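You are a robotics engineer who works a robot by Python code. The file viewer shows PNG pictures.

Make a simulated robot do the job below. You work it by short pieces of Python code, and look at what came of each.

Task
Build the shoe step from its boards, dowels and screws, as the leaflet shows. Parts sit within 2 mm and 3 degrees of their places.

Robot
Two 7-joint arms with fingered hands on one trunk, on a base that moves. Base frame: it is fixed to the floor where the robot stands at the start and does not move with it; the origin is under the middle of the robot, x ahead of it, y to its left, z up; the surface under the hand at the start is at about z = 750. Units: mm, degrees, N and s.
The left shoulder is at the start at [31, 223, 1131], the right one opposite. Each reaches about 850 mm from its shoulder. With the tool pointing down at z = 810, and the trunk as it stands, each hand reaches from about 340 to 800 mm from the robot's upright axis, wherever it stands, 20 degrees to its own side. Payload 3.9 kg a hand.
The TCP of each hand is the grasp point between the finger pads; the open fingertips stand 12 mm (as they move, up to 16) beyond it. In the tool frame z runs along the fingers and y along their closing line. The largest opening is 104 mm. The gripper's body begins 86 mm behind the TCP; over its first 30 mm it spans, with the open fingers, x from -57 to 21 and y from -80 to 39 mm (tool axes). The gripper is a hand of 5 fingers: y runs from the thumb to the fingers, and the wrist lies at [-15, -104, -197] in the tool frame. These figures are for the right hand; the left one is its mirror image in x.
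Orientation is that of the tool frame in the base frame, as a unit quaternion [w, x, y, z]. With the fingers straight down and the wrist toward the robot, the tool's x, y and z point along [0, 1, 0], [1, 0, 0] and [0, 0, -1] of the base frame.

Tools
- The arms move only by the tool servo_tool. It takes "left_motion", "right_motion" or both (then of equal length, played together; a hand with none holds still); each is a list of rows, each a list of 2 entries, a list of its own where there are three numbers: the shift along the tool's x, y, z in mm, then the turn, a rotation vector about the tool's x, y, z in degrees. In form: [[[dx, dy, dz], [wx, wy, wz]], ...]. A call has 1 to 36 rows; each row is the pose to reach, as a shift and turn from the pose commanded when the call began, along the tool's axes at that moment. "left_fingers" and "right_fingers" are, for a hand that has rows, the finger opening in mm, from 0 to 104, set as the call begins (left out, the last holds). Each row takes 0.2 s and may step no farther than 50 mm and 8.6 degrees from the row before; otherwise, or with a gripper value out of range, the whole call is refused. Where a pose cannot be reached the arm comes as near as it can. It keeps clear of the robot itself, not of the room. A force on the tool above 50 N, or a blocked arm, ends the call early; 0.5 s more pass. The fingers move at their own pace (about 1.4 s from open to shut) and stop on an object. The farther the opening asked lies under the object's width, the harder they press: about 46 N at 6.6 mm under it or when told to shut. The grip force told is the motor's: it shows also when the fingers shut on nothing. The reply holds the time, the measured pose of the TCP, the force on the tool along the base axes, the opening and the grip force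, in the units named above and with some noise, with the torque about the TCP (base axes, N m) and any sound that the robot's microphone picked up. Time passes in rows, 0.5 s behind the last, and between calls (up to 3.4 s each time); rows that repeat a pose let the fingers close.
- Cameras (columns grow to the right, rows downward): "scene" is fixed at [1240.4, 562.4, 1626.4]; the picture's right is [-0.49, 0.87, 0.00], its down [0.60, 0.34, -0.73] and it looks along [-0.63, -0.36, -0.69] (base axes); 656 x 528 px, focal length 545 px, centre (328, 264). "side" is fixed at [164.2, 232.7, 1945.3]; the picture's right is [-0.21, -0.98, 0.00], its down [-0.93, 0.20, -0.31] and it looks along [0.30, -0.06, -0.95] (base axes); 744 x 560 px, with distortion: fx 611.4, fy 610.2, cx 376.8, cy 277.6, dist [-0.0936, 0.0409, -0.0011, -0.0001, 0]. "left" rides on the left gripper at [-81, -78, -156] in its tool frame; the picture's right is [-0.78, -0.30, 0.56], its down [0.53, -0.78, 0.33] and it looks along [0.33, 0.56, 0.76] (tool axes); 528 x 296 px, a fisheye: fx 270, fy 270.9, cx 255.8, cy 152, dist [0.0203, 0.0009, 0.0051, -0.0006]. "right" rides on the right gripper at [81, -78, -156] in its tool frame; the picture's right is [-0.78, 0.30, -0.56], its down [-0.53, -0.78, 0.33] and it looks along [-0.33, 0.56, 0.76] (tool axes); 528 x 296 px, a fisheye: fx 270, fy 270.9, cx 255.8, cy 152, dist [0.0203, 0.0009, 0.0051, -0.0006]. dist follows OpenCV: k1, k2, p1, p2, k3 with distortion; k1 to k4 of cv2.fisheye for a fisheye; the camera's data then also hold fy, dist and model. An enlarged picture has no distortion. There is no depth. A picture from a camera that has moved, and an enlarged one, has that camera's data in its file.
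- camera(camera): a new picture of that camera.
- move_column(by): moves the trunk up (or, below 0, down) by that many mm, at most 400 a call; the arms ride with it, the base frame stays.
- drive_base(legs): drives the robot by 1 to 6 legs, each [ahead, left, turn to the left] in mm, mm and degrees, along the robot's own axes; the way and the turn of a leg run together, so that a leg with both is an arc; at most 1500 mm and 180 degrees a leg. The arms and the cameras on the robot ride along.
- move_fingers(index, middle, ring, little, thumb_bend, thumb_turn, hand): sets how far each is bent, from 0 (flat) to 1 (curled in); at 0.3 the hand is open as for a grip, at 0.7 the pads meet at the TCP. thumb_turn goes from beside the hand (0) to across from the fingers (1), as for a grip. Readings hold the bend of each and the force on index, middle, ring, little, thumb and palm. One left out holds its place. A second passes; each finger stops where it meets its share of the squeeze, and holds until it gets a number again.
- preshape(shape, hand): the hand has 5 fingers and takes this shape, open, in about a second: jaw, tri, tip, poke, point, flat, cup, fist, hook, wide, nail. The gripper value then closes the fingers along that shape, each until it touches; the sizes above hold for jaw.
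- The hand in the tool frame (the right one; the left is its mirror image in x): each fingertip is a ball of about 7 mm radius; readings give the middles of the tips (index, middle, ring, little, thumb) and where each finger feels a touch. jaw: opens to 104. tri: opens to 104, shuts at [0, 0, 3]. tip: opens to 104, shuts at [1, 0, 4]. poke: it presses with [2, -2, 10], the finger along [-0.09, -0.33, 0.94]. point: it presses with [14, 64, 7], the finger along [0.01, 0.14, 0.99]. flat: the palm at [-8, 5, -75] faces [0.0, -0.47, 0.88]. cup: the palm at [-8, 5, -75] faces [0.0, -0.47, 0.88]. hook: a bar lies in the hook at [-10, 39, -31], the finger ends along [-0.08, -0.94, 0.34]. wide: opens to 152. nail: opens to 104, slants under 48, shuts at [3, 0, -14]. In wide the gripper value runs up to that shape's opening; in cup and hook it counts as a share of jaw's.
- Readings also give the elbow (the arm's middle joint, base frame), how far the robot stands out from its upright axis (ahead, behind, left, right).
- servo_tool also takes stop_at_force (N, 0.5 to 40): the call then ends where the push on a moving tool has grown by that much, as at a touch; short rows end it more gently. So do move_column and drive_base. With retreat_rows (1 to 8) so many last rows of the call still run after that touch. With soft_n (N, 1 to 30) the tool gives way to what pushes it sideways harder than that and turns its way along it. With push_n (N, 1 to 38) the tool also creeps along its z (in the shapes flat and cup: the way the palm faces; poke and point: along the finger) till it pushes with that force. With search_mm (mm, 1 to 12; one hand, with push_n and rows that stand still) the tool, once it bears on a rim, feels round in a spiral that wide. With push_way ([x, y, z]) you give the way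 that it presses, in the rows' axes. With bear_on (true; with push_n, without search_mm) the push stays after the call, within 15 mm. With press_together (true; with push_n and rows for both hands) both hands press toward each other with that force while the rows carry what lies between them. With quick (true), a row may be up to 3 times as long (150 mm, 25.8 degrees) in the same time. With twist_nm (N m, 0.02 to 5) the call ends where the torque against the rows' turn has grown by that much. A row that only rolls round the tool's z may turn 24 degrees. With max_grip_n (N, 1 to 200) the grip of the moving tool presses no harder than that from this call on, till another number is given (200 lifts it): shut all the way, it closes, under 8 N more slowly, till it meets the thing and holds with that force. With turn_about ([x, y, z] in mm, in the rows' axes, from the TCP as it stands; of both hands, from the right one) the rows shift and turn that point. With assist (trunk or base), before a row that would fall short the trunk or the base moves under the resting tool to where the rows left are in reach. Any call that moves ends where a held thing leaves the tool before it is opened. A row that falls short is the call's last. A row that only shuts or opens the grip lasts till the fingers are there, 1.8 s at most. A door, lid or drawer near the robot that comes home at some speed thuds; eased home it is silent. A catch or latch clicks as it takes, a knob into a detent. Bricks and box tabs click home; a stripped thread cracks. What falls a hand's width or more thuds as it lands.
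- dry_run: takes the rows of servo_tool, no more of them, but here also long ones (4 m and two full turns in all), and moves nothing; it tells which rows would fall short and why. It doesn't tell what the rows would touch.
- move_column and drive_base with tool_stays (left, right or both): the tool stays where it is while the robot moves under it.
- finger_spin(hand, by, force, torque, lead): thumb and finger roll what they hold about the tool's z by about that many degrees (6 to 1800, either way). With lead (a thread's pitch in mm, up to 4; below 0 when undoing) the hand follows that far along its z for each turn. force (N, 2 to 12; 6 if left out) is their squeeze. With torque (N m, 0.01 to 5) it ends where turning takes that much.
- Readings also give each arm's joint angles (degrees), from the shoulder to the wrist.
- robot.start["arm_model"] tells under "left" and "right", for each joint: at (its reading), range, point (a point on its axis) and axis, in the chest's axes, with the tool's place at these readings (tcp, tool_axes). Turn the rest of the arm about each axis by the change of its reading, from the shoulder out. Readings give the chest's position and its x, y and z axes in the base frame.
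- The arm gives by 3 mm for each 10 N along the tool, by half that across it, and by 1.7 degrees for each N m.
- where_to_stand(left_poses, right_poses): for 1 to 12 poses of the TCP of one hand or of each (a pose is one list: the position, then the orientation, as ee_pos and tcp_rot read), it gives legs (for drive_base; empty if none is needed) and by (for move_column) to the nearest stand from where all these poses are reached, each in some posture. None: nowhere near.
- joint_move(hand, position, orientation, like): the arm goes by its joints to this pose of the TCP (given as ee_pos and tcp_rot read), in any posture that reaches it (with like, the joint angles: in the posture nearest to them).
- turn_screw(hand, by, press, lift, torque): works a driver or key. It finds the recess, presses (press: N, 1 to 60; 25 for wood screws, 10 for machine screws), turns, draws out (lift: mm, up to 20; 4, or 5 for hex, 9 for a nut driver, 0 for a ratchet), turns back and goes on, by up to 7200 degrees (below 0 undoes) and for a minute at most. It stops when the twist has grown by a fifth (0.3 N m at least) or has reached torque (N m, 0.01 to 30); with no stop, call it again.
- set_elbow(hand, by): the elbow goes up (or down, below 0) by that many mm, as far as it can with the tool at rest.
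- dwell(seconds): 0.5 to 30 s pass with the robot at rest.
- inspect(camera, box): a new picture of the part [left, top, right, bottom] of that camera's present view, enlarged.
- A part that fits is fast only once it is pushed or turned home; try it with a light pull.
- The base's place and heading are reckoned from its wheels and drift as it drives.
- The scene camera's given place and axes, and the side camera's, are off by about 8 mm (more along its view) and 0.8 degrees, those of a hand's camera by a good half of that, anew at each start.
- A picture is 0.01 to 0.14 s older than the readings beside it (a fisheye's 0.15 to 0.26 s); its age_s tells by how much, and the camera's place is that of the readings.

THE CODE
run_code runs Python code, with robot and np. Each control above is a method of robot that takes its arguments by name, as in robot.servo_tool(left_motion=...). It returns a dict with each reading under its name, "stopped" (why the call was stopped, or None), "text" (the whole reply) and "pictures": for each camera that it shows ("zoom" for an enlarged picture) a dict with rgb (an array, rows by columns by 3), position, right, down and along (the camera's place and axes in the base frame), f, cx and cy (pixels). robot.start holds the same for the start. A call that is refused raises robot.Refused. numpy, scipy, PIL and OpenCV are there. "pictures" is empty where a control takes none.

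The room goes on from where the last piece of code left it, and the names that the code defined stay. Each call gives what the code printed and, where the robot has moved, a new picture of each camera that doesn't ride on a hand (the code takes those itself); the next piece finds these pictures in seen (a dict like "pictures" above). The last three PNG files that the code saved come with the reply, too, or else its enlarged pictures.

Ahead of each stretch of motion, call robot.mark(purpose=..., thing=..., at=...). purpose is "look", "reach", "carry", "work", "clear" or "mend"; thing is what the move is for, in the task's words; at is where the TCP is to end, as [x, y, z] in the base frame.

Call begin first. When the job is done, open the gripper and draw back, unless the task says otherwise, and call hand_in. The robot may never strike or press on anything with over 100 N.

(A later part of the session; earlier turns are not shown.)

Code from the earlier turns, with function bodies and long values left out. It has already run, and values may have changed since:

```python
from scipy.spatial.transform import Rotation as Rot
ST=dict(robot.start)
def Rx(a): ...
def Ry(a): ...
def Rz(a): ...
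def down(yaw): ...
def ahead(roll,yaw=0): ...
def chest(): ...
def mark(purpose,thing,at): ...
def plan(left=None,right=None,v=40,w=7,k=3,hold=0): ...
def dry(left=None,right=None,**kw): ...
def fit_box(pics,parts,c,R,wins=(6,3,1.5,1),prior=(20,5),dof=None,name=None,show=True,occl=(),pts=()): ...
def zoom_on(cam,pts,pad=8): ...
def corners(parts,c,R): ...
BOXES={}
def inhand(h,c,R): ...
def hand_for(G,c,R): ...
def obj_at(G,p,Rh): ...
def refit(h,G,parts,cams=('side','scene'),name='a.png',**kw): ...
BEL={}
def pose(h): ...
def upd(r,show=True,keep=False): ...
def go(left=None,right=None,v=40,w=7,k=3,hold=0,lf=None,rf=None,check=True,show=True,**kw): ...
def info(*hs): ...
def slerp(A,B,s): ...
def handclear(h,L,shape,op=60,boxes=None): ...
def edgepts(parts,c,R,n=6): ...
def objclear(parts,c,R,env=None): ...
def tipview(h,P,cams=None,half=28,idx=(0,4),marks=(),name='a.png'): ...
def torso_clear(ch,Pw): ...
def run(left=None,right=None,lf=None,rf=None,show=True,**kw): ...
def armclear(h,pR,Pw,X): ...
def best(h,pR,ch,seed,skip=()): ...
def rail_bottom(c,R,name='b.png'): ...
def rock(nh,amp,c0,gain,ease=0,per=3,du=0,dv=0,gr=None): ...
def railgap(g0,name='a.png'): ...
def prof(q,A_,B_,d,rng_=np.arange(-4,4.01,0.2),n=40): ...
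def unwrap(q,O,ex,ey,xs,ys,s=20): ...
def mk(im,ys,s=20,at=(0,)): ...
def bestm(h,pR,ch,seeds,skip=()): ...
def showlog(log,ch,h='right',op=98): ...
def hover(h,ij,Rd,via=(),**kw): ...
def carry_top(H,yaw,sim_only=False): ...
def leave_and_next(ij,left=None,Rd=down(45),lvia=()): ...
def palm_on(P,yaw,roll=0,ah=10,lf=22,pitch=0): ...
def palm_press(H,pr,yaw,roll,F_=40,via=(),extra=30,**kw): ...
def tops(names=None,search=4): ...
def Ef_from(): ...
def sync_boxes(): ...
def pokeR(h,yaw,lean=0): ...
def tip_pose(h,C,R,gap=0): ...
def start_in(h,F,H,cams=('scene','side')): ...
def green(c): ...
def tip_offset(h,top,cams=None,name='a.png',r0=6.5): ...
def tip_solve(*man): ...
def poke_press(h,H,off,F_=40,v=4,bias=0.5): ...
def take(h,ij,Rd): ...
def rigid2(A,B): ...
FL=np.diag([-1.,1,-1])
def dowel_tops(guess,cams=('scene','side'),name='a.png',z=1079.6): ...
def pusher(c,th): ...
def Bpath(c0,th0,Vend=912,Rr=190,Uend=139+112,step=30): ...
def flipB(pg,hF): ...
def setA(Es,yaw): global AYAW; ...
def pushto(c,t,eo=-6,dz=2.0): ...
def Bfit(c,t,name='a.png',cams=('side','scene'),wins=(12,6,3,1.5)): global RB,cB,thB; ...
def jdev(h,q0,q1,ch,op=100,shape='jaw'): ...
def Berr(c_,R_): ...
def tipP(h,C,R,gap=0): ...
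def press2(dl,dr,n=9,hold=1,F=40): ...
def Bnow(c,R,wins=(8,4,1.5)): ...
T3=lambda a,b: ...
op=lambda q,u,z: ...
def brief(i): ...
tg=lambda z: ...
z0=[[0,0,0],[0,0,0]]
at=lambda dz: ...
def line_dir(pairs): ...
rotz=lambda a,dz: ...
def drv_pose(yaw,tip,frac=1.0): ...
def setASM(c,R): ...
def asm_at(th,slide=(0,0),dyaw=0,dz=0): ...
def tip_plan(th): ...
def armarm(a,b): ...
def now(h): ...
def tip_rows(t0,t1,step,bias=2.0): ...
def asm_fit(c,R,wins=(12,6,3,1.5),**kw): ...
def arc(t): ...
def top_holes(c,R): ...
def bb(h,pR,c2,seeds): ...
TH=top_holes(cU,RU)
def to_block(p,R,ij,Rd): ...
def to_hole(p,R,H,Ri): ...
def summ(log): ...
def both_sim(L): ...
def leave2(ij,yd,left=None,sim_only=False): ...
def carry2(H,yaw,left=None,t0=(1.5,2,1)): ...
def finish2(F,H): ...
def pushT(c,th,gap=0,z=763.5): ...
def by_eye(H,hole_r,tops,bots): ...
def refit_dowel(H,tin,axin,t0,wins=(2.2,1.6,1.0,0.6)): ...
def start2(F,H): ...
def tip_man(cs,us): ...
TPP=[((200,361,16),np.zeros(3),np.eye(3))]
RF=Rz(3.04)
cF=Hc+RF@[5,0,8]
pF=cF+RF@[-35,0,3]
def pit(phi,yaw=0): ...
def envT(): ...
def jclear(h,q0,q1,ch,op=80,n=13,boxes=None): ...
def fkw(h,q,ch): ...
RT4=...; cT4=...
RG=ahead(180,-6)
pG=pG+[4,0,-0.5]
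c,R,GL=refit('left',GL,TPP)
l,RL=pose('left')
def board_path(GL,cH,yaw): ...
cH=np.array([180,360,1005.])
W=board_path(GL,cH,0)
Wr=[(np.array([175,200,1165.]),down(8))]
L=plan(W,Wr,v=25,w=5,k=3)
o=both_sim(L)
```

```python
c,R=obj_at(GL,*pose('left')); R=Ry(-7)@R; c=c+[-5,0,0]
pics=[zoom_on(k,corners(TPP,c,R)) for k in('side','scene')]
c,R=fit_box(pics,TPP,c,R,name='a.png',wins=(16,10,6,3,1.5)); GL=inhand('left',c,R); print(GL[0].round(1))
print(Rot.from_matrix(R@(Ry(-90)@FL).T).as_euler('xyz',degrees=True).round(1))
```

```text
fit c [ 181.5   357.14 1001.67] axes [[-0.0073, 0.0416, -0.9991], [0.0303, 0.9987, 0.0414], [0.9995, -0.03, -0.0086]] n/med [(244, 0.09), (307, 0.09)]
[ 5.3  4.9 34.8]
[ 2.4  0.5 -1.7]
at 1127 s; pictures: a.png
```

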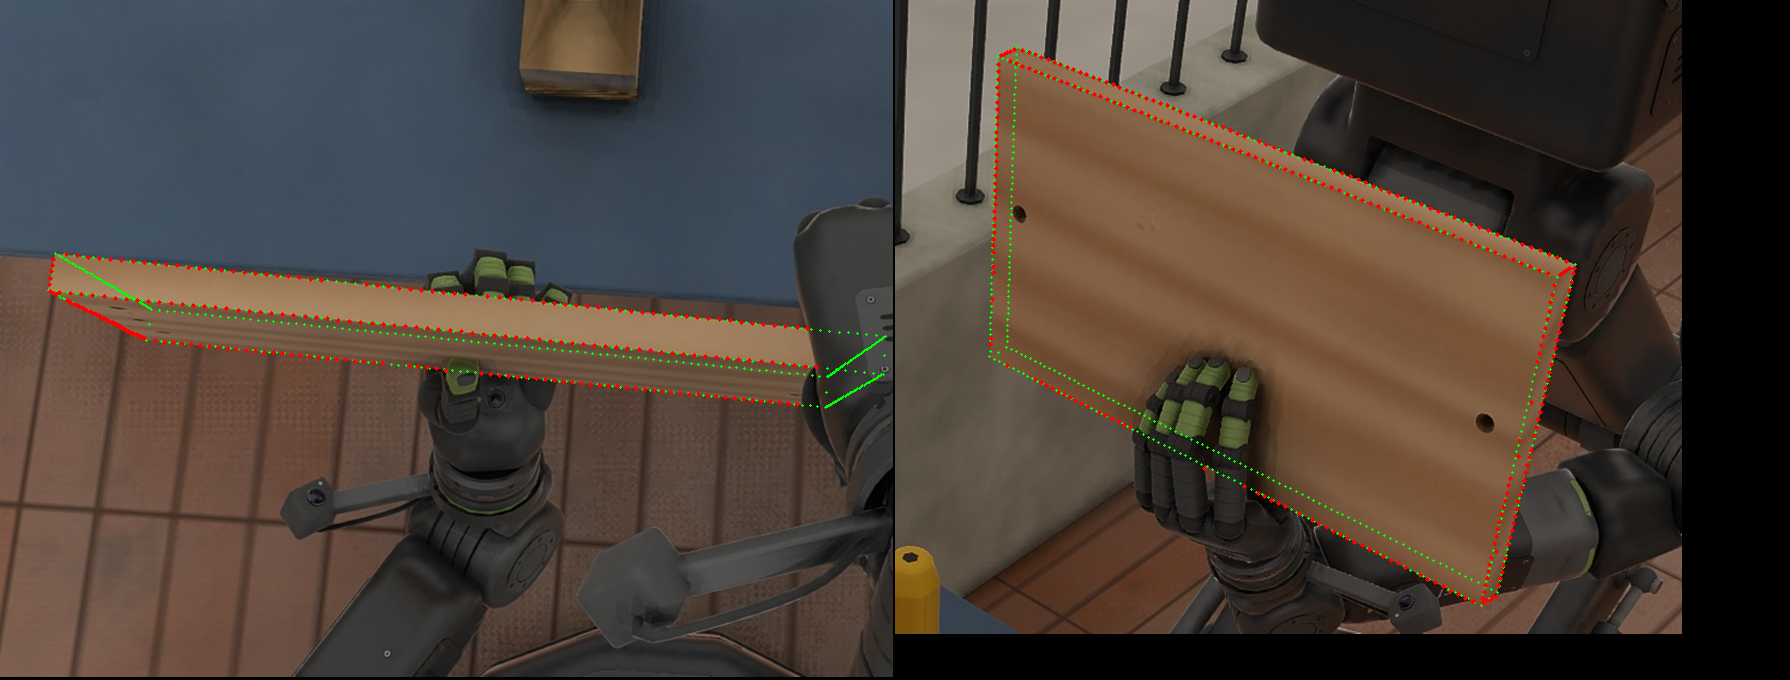

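```python
cV,RV=c.copy(),R.copy()
GR=(np.array([6,-1.5,32.]),ahead(0,0).T)
pR_,RR=hand_for(GR,cV,RV); print(pR_.round(1),Rot.from_matrix(RR@down(0).T).as_euler('xyz',degrees=True).round(1))
W=[(pR_+[0,-30,118],slerp(pose('right')[1],RR,0.85)),(pR_-RR[:,2]*92,RR),(pR_,RR)]
L=plan(None,W,v=26,k=2); o=both_sim(L); print(handclear('right',L['right'],'jaw',62,{'t':(TPP[0][0],cV,RV)}))
mark('reach','top board',pR_)
upd(robot.preshape(shape='jaw',hand='right'),False)
go(right=W[:2]+[(pR_-RR[:,2]*25,RR)],v=28,k=2,rf=60)
print(ST['right_fingertips'])
tipview('right',pose('right')[0],cams=('side','scene'),half=70,idx=(0,1,2,3,4),marks=[])
```

```text
[ 183.   349.8 1033.4] [ 2.4  0.5 -1.7]
right ((201, 'elbow', 'A'), 13, np.float64(0.0), [109, 5, -87, 103, 69, -95, 100], array([ 109.,   28., 1221.]))
[59, 56, 53, 51, 47, 37, 24, 20, 20, 18, 14]
t=1130.9  
right p [ 183.2  348.7 1058.4] read-p [-0.2  0.4  1.2] dR [-0.3  0.3 -0.1] F [ 1.3 -0.4  0.7] M [-0.01  0.03  0.01] gap 59.7 grip 0.1 ff [0.0, 0.0, 0.0, 0.0, 0.1, 0.0] q [115, 5, -88, 102, 75, -93, 99] elb [  98.   28. 1254.]
[[6.2, 36.2, 5.0], [-10.6, 37.4, 4.1], [-26.3, 36.6, 0.9], [-41.9, 39.8, -12.0], [-0.1, -37.7, 3.0]]
at 1131 s; pictures: scene, side, a.png
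```

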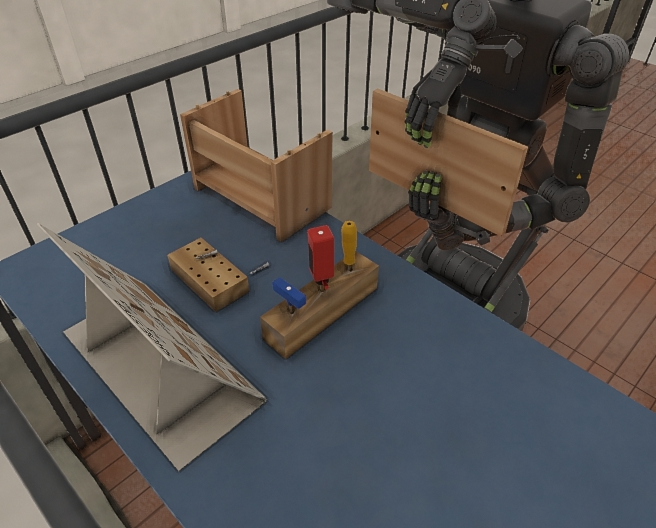

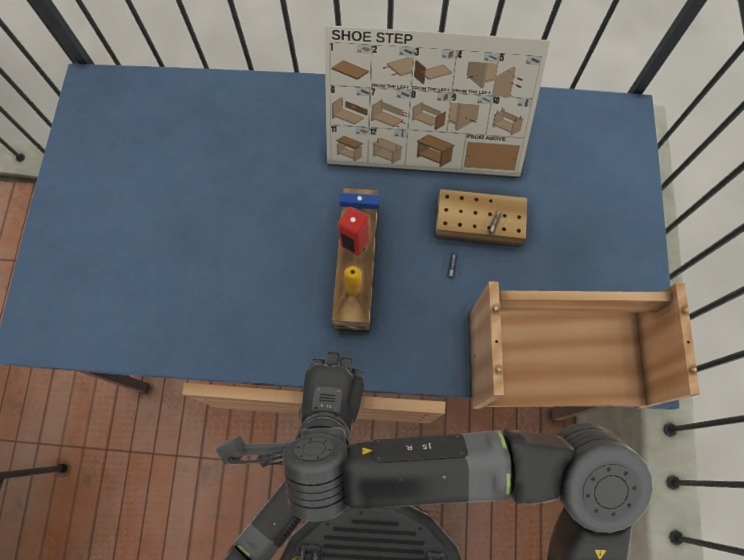

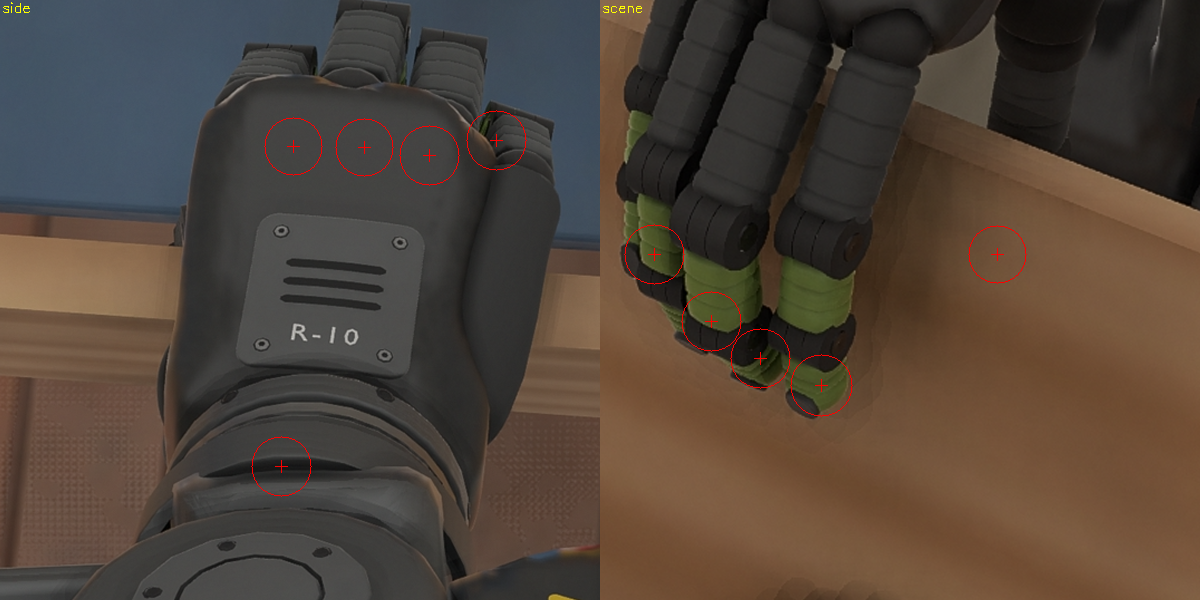

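```python
info()
c,R=fit_box([zoom_on(k,corners(TPP,cV,RV)) for k in('side','scene')],TPP,cV,RV,name='a.png',wins=(10,6,3,1.5))
print(Rot.from_matrix(R@(Ry(-90)@FL).T).as_euler('xyz',degrees=True).round(1), inhand('right',c,R)[0].round(1))
```

```text
left p [180.8 368.6 967.1] read-p [0. 0. 0.] dR [0. 0. 0.] F [-1.1 -0.9 -8.1] M [ 0.08 -0.01  0.02] gap 6.3 grip 46.2 ff [25.4, 13.5, 4.8, 2.3, 45.8, 0.1] q [11, 10, -36, 83, 29, 69, 134] elb [-157.  531.  818.]
right p [ 183.2  348.7 1058.4] read-p [-0.2  0.4  1.2] dR [-0.3  0.3 -0.1] F [ 1.3 -0.4  0.7] M [-0.01  0.03  0.01] gap 59.7 grip 0.1 ff [0.0, 0.0, 0.0, 0.0, 0.1, 0.0] q [115, 5, -88, 102, 75, -93, 99] elb [  98.   28. 1254.]
fit c [ 181.17  358.28 1001.63] axes [[0.004, 0.0264, -0.9996], [0.0032, 0.9996, 0.0264], [1.0, -0.0033, 0.0039]] n/med [(255, 0.14), (299, 0.12)]
[ 1.5 -0.2 -0.2] [ 7.1 -1.9 57.1]
at 1131 s; pictures: a.png
```

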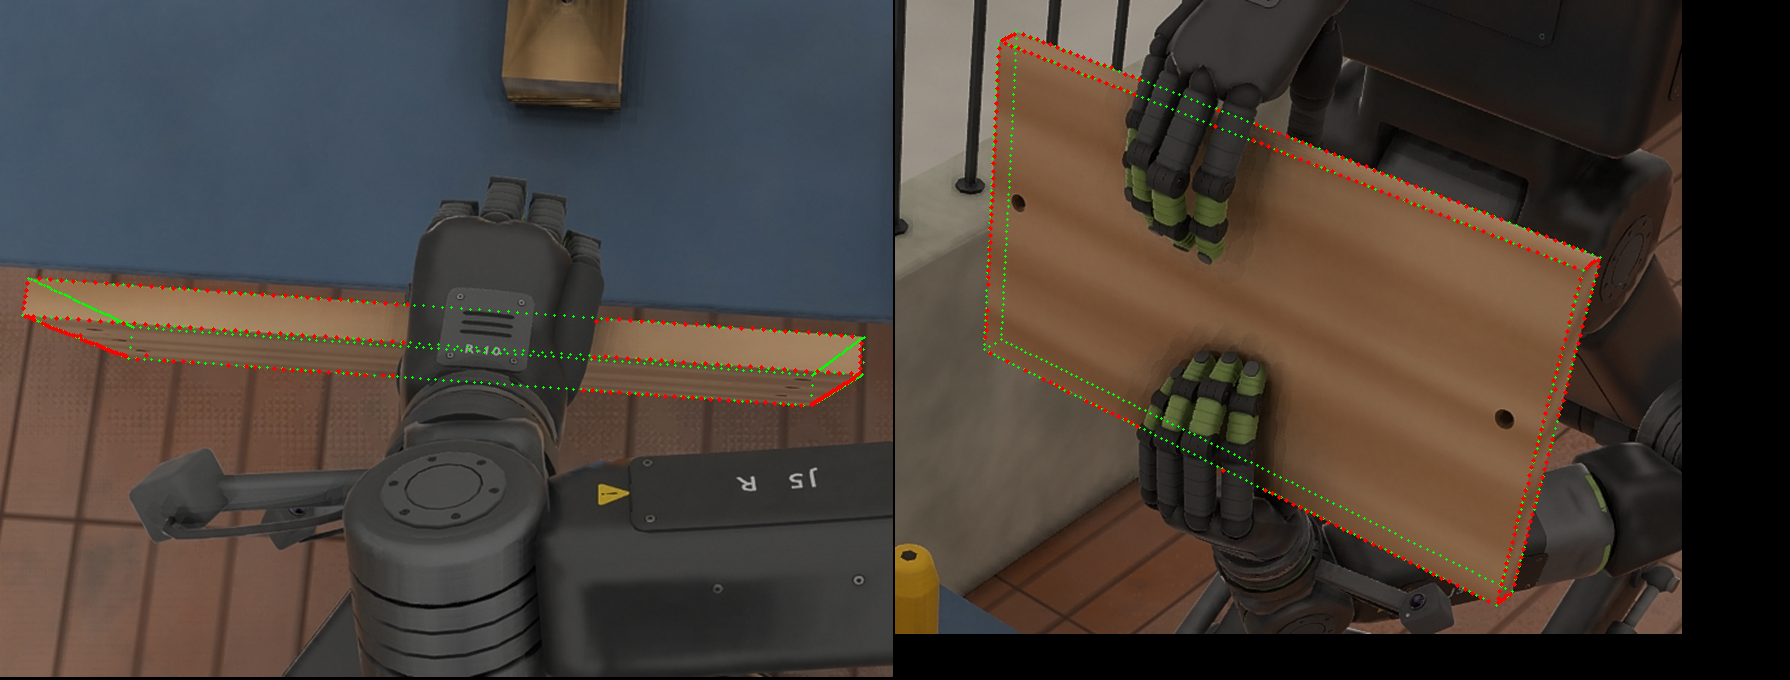

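```python
cV,RV=c.copy(),R.copy(); pR_,RR=hand_for(GR,cV,RV); pR_=pR_-[0,0,0.5]
go(right=[(pR_,RR)],v=10,k=1,rf=44,show=False)
r=upd(robot.servo_tool(right_motion=[z0],right_fingers=0),keep=True); info()
print(ST['right_fingertips'],ST.get('right_touch'))
```

```text
t=1133.7  {'left_mean force': [-0.01, -0.04, -7.88], 'right_mean force': [0.33, -0.01, 0.06], 'right_touch': [[6.4, 4.3, 4.8], None, None, [-43.0, 2.7, -11.8], [0.4, -11.7, 3.4]]}
left p [180.6 368.6 967. ] read-p [0. 0. 0.] dR [0. 0. 0.] F [-1.   0.  -7.2] M [ 0.09 -0.06 -0.05] gap 6.3 grip 46.1 ff [25.9, 11.9, 4.4, 3.1, 46.1, 0.1] q [11, 10, -36, 83, 29, 69, 134] elb [-157.  531.  818.]
right p [ 182.5  351.4 1033. ] read-p [-0.7 -0.6 -0.8] dR [ 0.   0.4 -0.1] F [0.4 0.  0.7] M [0.02 0.02 0.04] gap 11.2 grip 32.4 ff [1.7, 0.0, 0.0, 1.0, 2.2, 0.0] q [112, 5, -90, 104, 71, -92, 100] elb [ 101.   28. 1239.]
[[5.6, 8.3, 5.1], [-10.8, 11.3, 3.8], [-27.7, 10.8, -0.4], [-42.6, 8.4, -11.7], [0.9, -18.5, 3.0]] [[6.4, 4.3, 4.8], None, None, [-43.0, 2.7, -11.8], [0.4, -11.7, 3.4]]
at 1134 s; pictures: scene, side
```

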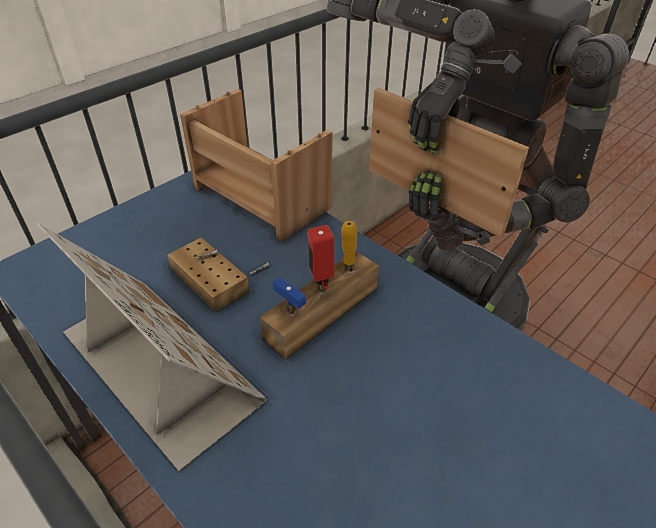

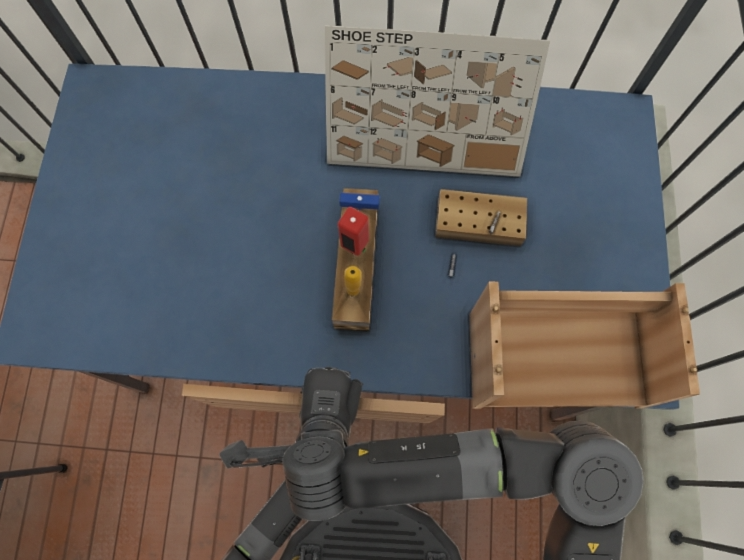

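```python
upd(robot.dwell(seconds=0.5),False,keep=True); info(); print(ST['right_fingertips'],ST.get('right_touch'))
```

```text
left p [181.2 368.5 968. ] read-p [0. 0. 0.] dR [0. 0. 0.] F [ 0.6 -0.  -8.3] M [ 0.06  0.02 -0.18] gap 6.3 grip 46.3 ff [28.1, 12.0, 3.8, 2.2, 45.7, 0.1] q [11, 11, -36, 83, 29, 69, 135] elb [-157.  530.  817.]
right p [ 182.5  351.4 1033. ] read-p [-1.2 -0.5 -1.2] dR [-0.1  0.3  0.2] F [-0.4 -0.4 -0.5] M [-0.02 -0.03  0.15] gap 7.2 grip 45.9 ff [24.9, 13.0, 3.3, 3.2, 42.6, 0.0] q [112, 5, -90, 104, 71, -91, 100] elb [ 101.   28. 1239.]
[[5.7, 7.9, 3.7], [-6.1, 8.8, 2.8], [-27.0, 8.9, -0.5], [-43.6, 7.7, -12.6], [0.8, -15.3, 1.6]] [[6.6, 6.0, 3.7], [-5.3, 5.9, 3.1], [-26.8, 4.1, -0.6], [-43.0, 3.0, -11.5], [1.2, -10.5, 2.2]]
at 1134 s; pictures: scene, side
```

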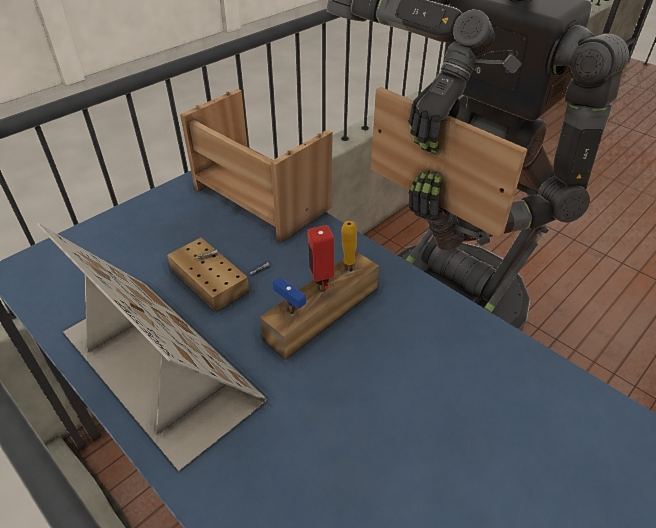

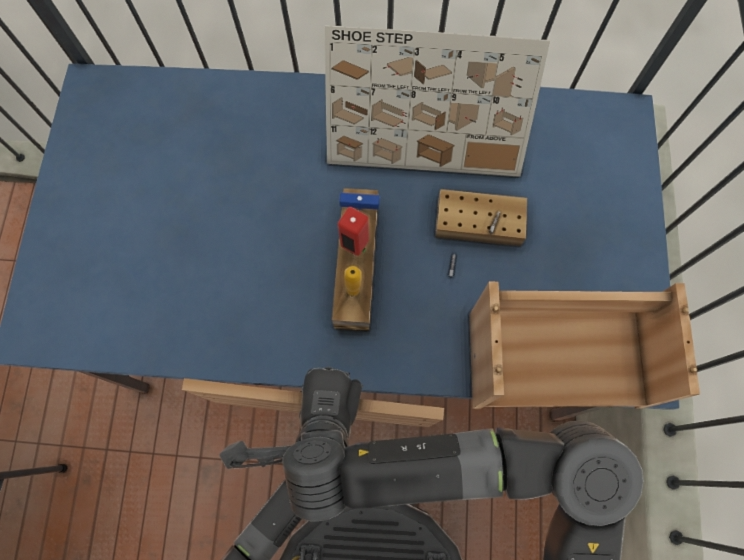

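```python
l,RL=pose('left'); p,RR=pose('right')
mark('clear','top board',l+[0,0,-45])
upd(robot.servo_tool(left_motion=[z0]*3,left_fingers=72),False,keep=True); print(ST['left_finger_gap'],ST['right_finger forces'],ST['right_wrist_force'])
assert ST['right_grasp_force']>40 and ST['left_finger_gap']>30
mark('carry','top board',pF)
go(left=[(l+[0,0,-45],RL)],right=[(p+[0,0,65],RR)],v=18,k=2)
GR2=inhand('right',cV+[0,0,65],RV)
c,R,GR2=refit('right',GR2,TPP,wins=(16,10,6,3,1.5)); print(Rot.from_matrix(R@(Ry(-90)@FL).T).as_euler('xyz',degrees=True).round(1))
```

```text
70.2 [26.3, 11.8, 3.0, 0.7, 41.7, 0.0] [0.5, 0.5, -2.1]
t=1138.5  {'right_touch': [[6.0, 7.5, 3.8], [-8.9, 4.6, 3.9], [-25.4, 1.9, -0.9], [-39.9, -0.6, -12.6], [0.2, -10.0, 1.3]]}
left p [181.2 368.5 923. ] read-p [-1.6 -1.6  2.1] dR [-0.   0.2 -0.3] F [0.5 0.7 0.6] M [ 0.04 -0.01 -0.01] gap 70.2 grip 0.1 ff [0.0, 0.0, 0.1, 0.0, 0.0, 0.0] q [12, 9, -38, 74, 28, 76, 138] elb [-151.  521.  814.]
right p [ 182.5  351.4 1098. ] read-p [-2.  -0.2  0.7] dR [-0.1  0.3  0. ] F [ 0.4 -0.8 -7.1] M [-0.09  0.01  0.  ] gap 4.9 grip 45.5 ff [26.1, 12.3, 2.6, 1.7, 42.4, 0.0] q [118, 5, -85, 99, 78, -95, 94] elb [  89.   27. 1271.]
fit c [ 185.04  356.39 1067.7 ] axes [[-0.0294, -0.0818, -0.9962], [0.0757, 0.9936, -0.0838], [0.9967, -0.0779, -0.023]] n/med [(75, 0.71), (153, 0.21)]
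in hand [ 4.2  2.4 30.4] moved [-1.8  3.9 -1.1] turned [ 1.66 -6.28  4.23]
[-4.8  1.3 -4.5]
at 1138 s; pictures: scene, side, a.png
```

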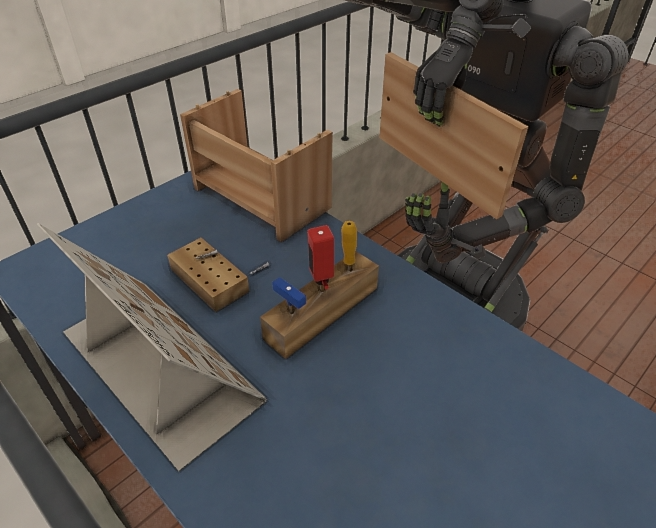

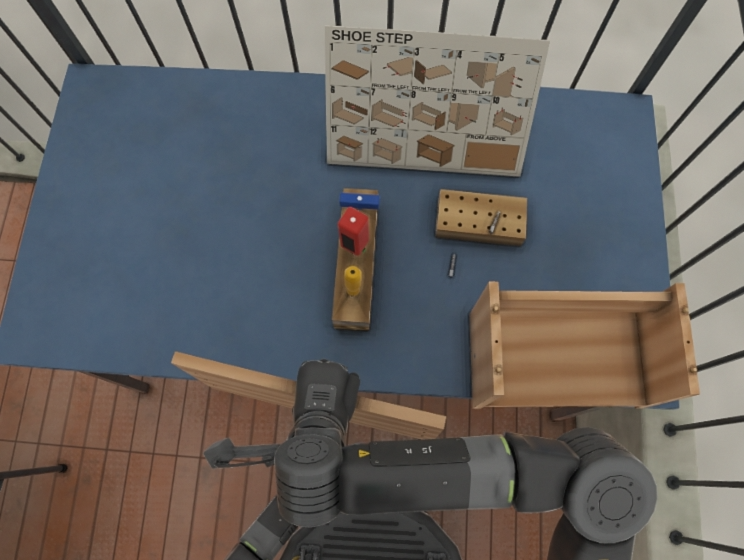

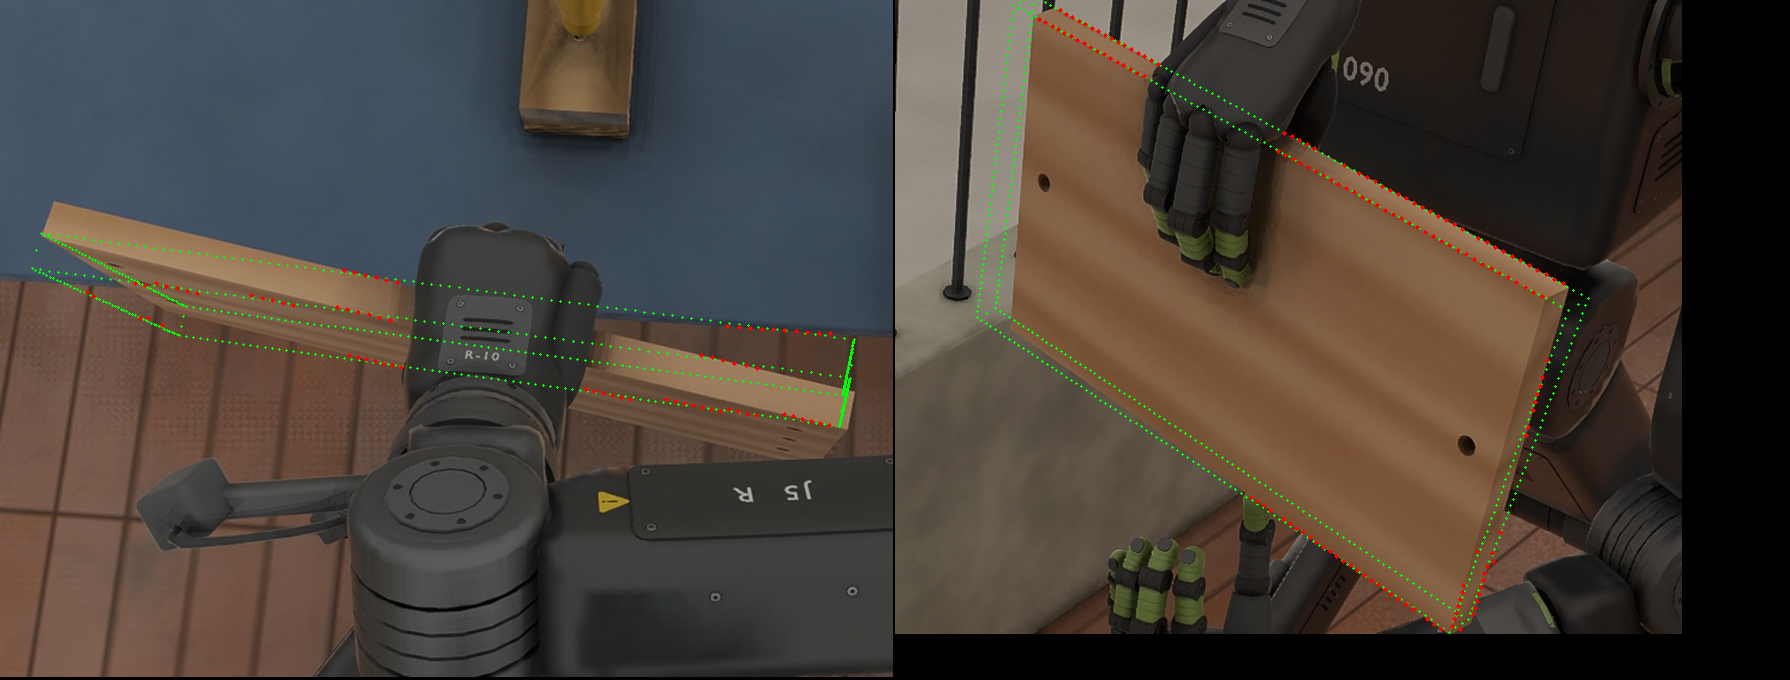

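```python
R=Rz(-10)@Rx(-2)@Ry(-90)@FL; c=np.array([182,357,1066.])
c,R=fit_box([zoom_on(k,corners(TPP,c,R)) for k in('side','scene')],TPP,c,R,name='a.png',wins=(14,10,6,3,1.5))
GR2=inhand('right',c,R); print(GR2[0].round(1),Rot.from_matrix(R@(Ry(-90)@FL).T).as_euler('xyz',degrees=True).round(1),np.degrees(Rot.from_matrix(GR2[1]@GR[1].T).as_rotvec()).round(1))
```

```text
fit c [ 180.83  358.32 1065.69] axes [[-0.0344, -0.02, -0.9992], [0.1694, 0.9852, -0.0256], [0.9849, -0.1702, -0.0305]] n/med [(219, 0.09), (305, 0.09)]
[ 6.  -1.8 32.4] [-1.5  1.8 -9.8] [ 2.  -2.8  9.6]
at 1138 s; pictures: a.png
```

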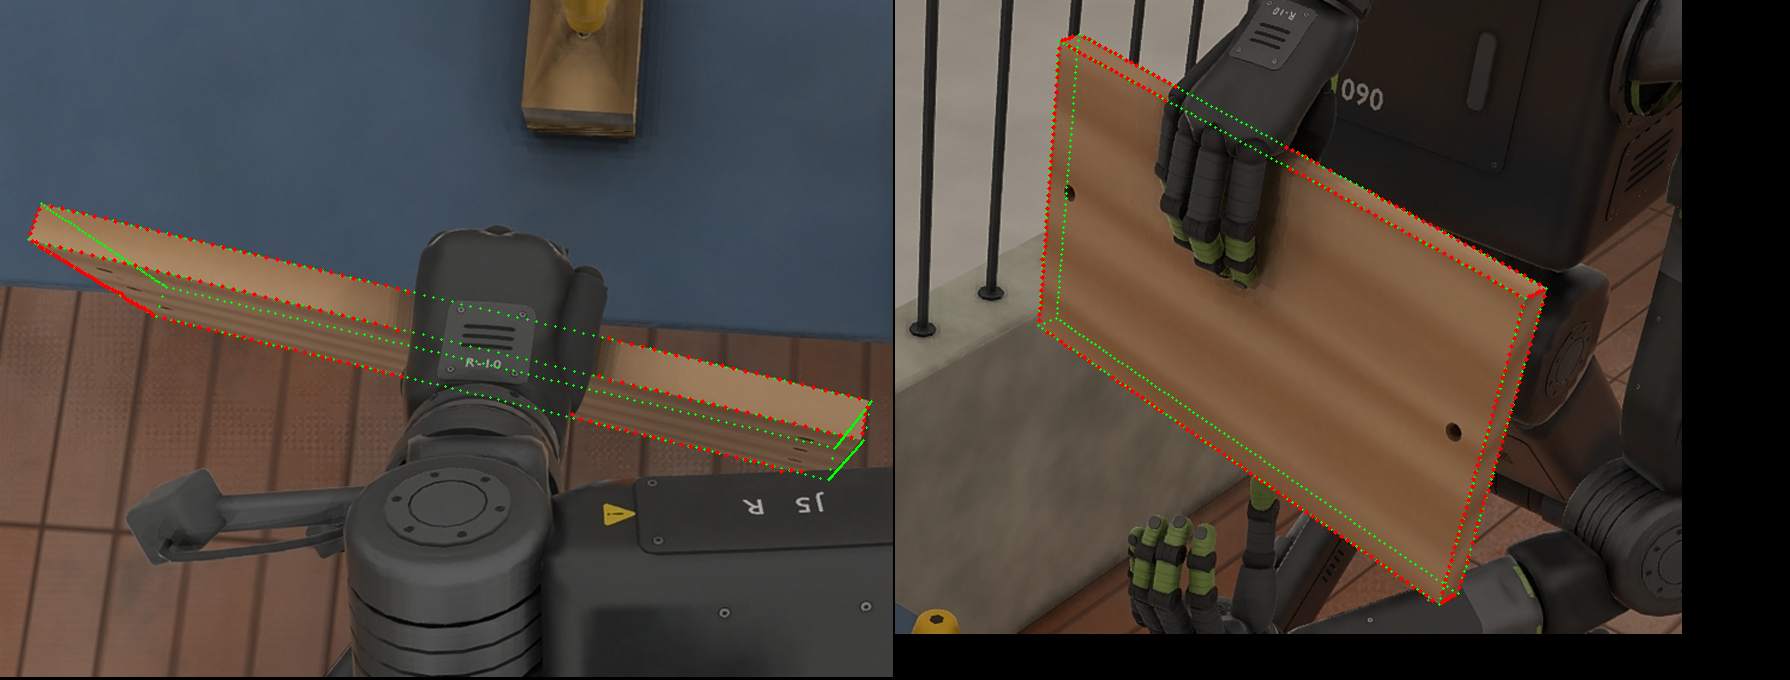

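```python
ch1=chest(); p,RR=pose('right')
def sagG(G,a): 
    Q=Rot.from_rotvec([np.radians(a),0,0]).as_matrix(); return Q@G[0],Q@G[1]
GS=sagG(GR2,8); print(obj_at(GS,np.zeros(3),ahead(0,0))[0].round(1))
pe,Re=hand_for(GS,cF+[0,0,42],RF); print(pe.round(1),Rot.from_matrix(Re@ahead(0,0).T).as_euler('xyz',degrees=True).round(1))
W=[(p+[25,-12,35],slerp(RR,Re,0.12)),(np.array([280,285,1160.]),slerp(RR,Re,0.35)),(np.array([335,190,1150.]),slerp(RR,Re,0.62)),(np.array([330,50,1135.]),slerp(RR,Re,0.86)),(np.array([300,-55,1085.]),Re),(pe,Re)]
L=plan(None,W,v=28,w=5,k=3); o=both_sim(L); showlog(o['right'],ch1,op=16)
print([objclear(TPP,*obj_at(sagG(GR2,8*np.sin(np.arccos(-min(0,x[1][2,2])))),*x),env=envT()) for x in L['right']][::2])
dry(right=W,v=28,w=5)
for yw in (-30,-50,-70):
    print(yw,best('left',tipP('left',TH['As']+[0,0,26],pokeR('left',yw)),ch1,np.array([80,40,-60,80,100,-70,-30.])))
for yw in (-10,10,30):
    print(yw,best('right',tipP('right',TH['Bs']+[0,0,26],pokeR('right',yw)),ch1,np.array([90,70,-80,90,100,-60,-30.])))
```

```text
[31.9  6.  -6.3]
[ 288.1  -85.  1025.8] [-9.8 -9.6  7.4]
right ((56, 'cam', 'A'), 13, np.float64(0.0), [90, 66, -133, 99, -85, -94, 150], array([ -59., -255., 1113.]))
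[ 186.  350. 1103.] [119   5 -85  99  77 -94  94] elb [  89.   28. 1275.] dq 0 (259, 'elbow', 'A') 147 [253] 0.0
[ 193.  347. 1112.] [120   6 -86 100  75 -94  94] elb [  86.   24. 1281.] dq 0 (265, 'elbow', 'A') 144 [256] 0.0
[ 203.  341. 1125.] [121   7 -87 102  71 -93  94] elb [  82.   17. 1287.] dq 0 (274, 'elbow', 'A') 141 [259] 0.0
[ 216.  333. 1134.] [122   9 -88 104  67 -92  94] elb [  79.    8. 1292.] dq 0 (280, 'elbow', 'A') 139 [259] 0.0
[ 230.  322. 1141.] [123  11 -89 106  62 -91  94] elb [  77.   -4. 1293.] dq 0 (285, 'elbow', 'A') 138 [257] 0.0
[ 246.  311. 1147.] [123  13 -91 108  57 -89  94] elb [  75.  -16. 1293.] dq 0 (283, 'hand', 'A') 138 [254] 0.0
[ 261.  299. 1153.] [123  15 -93 110  52 -88  94] elb [  73.  -29. 1291.] dq 0 (278, 'hand', 'A') 140 [251] 0.0
[ 275.  287. 1157.] [123  18 -95 112  46 -86  95] elb [  71.  -42. 1288.] dq 0 (271, 'hand', 'A') 140 [246] 0.0
[ 287.  272. 1158.] [122  20 -98 114  39 -85  96] elb [  70.  -57. 1283.] dq 0 (260, 'wrist', 'A') 140 [240] 0.0
[ 297.  256. 1157.] [ 122   23 -101  117   32  -84   98] elb [  67.  -73. 1276.] dq 0 (238, 'wrist', 'A') 140 [227] 0.0
[ 307.  239. 1155.] [ 121   26 -104  119   24  -82   99] elb [  65.  -90. 1267.] dq 0 (216, 'wrist', 'A') 143 [213] 0.0
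[ 317.  222. 1153.] [ 119   29 -107  121   15  -81  101] elb [  62. -106. 1257.] dq 0 (193, 'wrist', 'A') 149 [200] 0.0
[ 326.  205. 1152.] [ 118   32 -109  122    6  -80  103] elb [  58. -121. 1245.] dq 0 (170, 'wrist', 'A') 158 [187] 0.0
[ 332.  184. 1149.] [ 116   36 -112  123   -3  -79  105] elb [  51. -139. 1233.] dq 0 (146, 'wrist', 'A') 165 [174] 0.0
[ 334.  160. 1147.] [ 115   40 -115  124  -12  -78  107] elb [  41. -160. 1220.] dq 0 (124, 'wrist', 'A') 171 [160] 0.0
[ 333.  133. 1144.] [ 113   45 -118  124  -22  -76  110] elb [  26. -182. 1207.] dq 0 (105, 'wrist', 'A') 180 [145] 0.0
[ 332.  106. 1141.] [ 111   50 -120  124  -32  -75  113] elb [  11. -201. 1193.] dq 0 (89, 'wrist', 'A') 191 [135] 0.0
[ 331.   79. 1138.] [ 110   54 -122  122  -42  -74  118] elb [  -6. -218. 1181.] dq 0 (76, 'wrist', 'A') 206 [128] 0.0
[ 328.   53. 1133.] [ 108   58 -124  120  -52  -73  123] elb [ -21. -231. 1170.] dq 0 (71, 'wrist', 'A') 220 [123] 0.0
[ 324.   28. 1124.] [ 106   61 -126  118  -60  -74  128] elb [ -34. -241. 1160.] dq 0 (66, 'cam', 'A') 235 [120] 0.0
[ 317.    5. 1113.] [ 104   63 -128  116  -68  -76  133] elb [ -46. -249. 1151.] dq 0 (56, 'cam', 'A') 248 [121] 0.0
[ 310.  -19. 1102.] [ 101   65 -129  112  -74  -79  138] elb [ -56. -254. 1143.] dq 0 (56, 'cam', 'A') 262 [124] 0.0
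[ 304.  -41. 1089.] [  99   67 -130  109  -79  -83  142] elb [ -62. -257. 1136.] dq 0 (68, 'cam', 'A') 276 [131] 0.0
[ 298.  -59. 1071.] [  97   67 -131  105  -83  -87  146] elb [ -64. -258. 1129.] dq 0 (83, 'cam', 'A') 287 [121] 0.0
[ 293.  -73. 1050.] [  94   66 -132  102  -84  -90  148] elb [ -62. -257. 1122.] dq 0 (82, 'wrist', 'B') 294 [100] 0.0
[ 290.  -81. 1034.] [  91   66 -133  100  -85  -93  150] elb [ -60. -256. 1116.] dq 0 (78, 'wrist', 'B') 298 [89] 0.0
[ 288.  -85. 1026.] [  90   66 -133   99  -85  -94  150] elb [ -59. -255. 1113.] dq 0 (75, 'wrist', 'B') 300 [85] 0.0
[(105, 'A'), (84, 'A'), (70, 'A'), (61, 'A'), (62, 'A'), (70, 'A'), (80, 'A'), (97, 'drv'), (108, 'drv'), (125, 'A'), (118, 'A'), (101, 'B'), (65, 'B'), (43, 'B')]
dry 27 rows: ['every row is in reach']
-30 (56, 28, 242, (73, 'hand', 'A'), [93, 5, -85, 89, 42, -60, 66], [116.0, 494.0, 1133.0])
-50 (64, 32, 255, (73, 'hand', 'A'), [91, 9, -82, 84, 63, -44, 34], [114.0, 518.0, 1123.0])
-70 (62, 31, 253, (72, 'hand', 'A'), [93, 8, -84, 71, 103, -40, -13], [115.0, 512.0, 1132.0])
-10 (80, 47, 389, (70, 'hand', 'B'), [101, 84, -94, 97, 67, -41, 36], [-153.0, -287.0, 1142.0])
10 (81, 60, 398, (71, 'hand', 'B'), [81, 82, -71, 84, 104, -41, -13], [-144.0, -286.0, 1128.0])
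30 (73, 45, 384, (63, 'wrist', 'handrail'), [69, 73, -50, 65, 118, -63, -46], [-99.0, -271.0, 1101.0])
at 1138 s; pictures: scene, side
```

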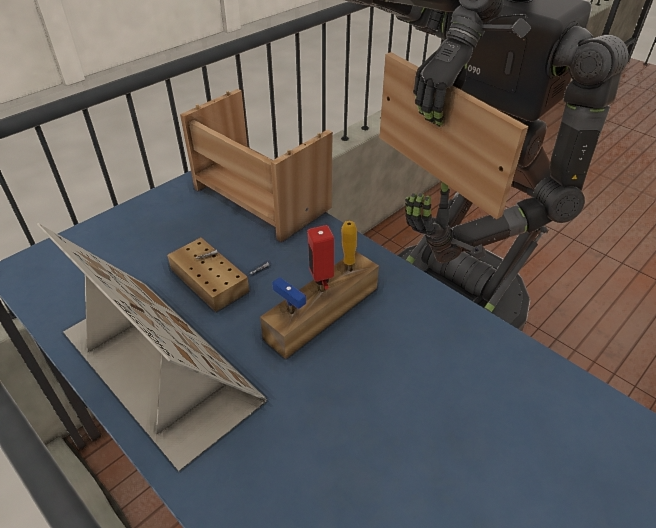

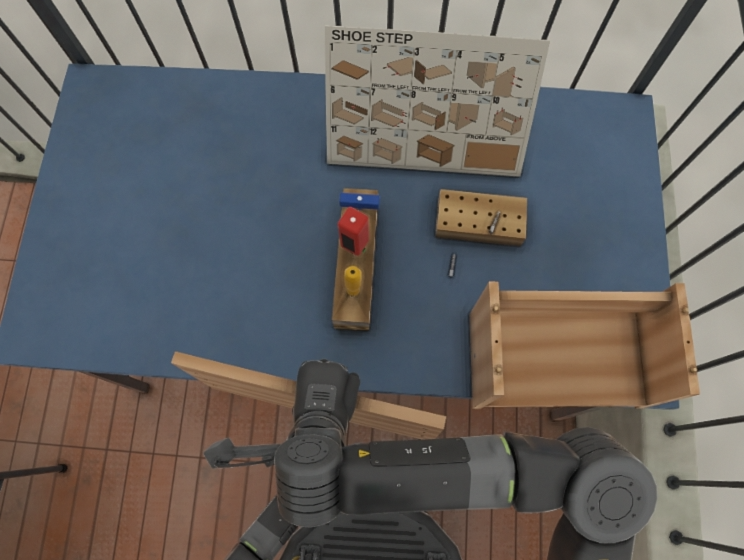

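```python
mark('carry','top board',pF)
go(right=W,v=28,w=5,k=3,hold=1)
print(ST['right_fingertips'],ST.get('right_touch'))
c,R,GS=refit('right',GS,TPP,wins=(16,10,6,3,1.5)); print(Rot.from_matrix(R).as_euler('xyz',degrees=True).round(2))
```

```text
t=1144.3  {'right_touch': [[7.0, 6.0, 3.0], [-8.8, 4.3, 3.6], [-26.8, 2.5, -0.3], [-41.0, 2.1, -13.1], [-1.1, -11.1, 3.1]]}
right p [ 288.1  -85.  1025.8] read-p [-0.7 -0.5 -1.9] dR [-0.2  0.6 -0. ] F [ 0.3  0.5 -8.1] M [-0.08  0.21 -0.05] gap 5.0 grip 46.1 ff [21.9, 11.0, 3.9, 4.6, 49.3, 0.0] q [84, 69, -123, 100, -89, -88, 150] elb [ -78. -264. 1096.]
[[6.3, 8.2, 3.6], [-8.3, 8.0, 2.7], [-26.8, 6.8, 0.4], [-42.0, 5.7, -13.3], [0.3, -15.1, 2.4]] [[7.0, 6.0, 3.0], [-8.8, 4.3, 3.6], [-26.8, 2.5, -0.3], [-41.0, 2.1, -13.1], [-1.1, -11.1, 3.1]]
fit c [ 319.17  -77.64 1023.26] axes [[0.9955, 0.0747, 0.0581], [-0.0718, 0.9962, -0.0498], [-0.0616, 0.0454, 0.9971]] n/med [(241, 0.23), (331, 0.1)]
in hand [ 4.6 -7.2 30.9] moved [-1.4 -0.8 -1. ] turned [-3.37  1.1  -2.83]
[-2.86 -3.33  4.29]
at 1144 s; pictures: scene, side, a.png
```

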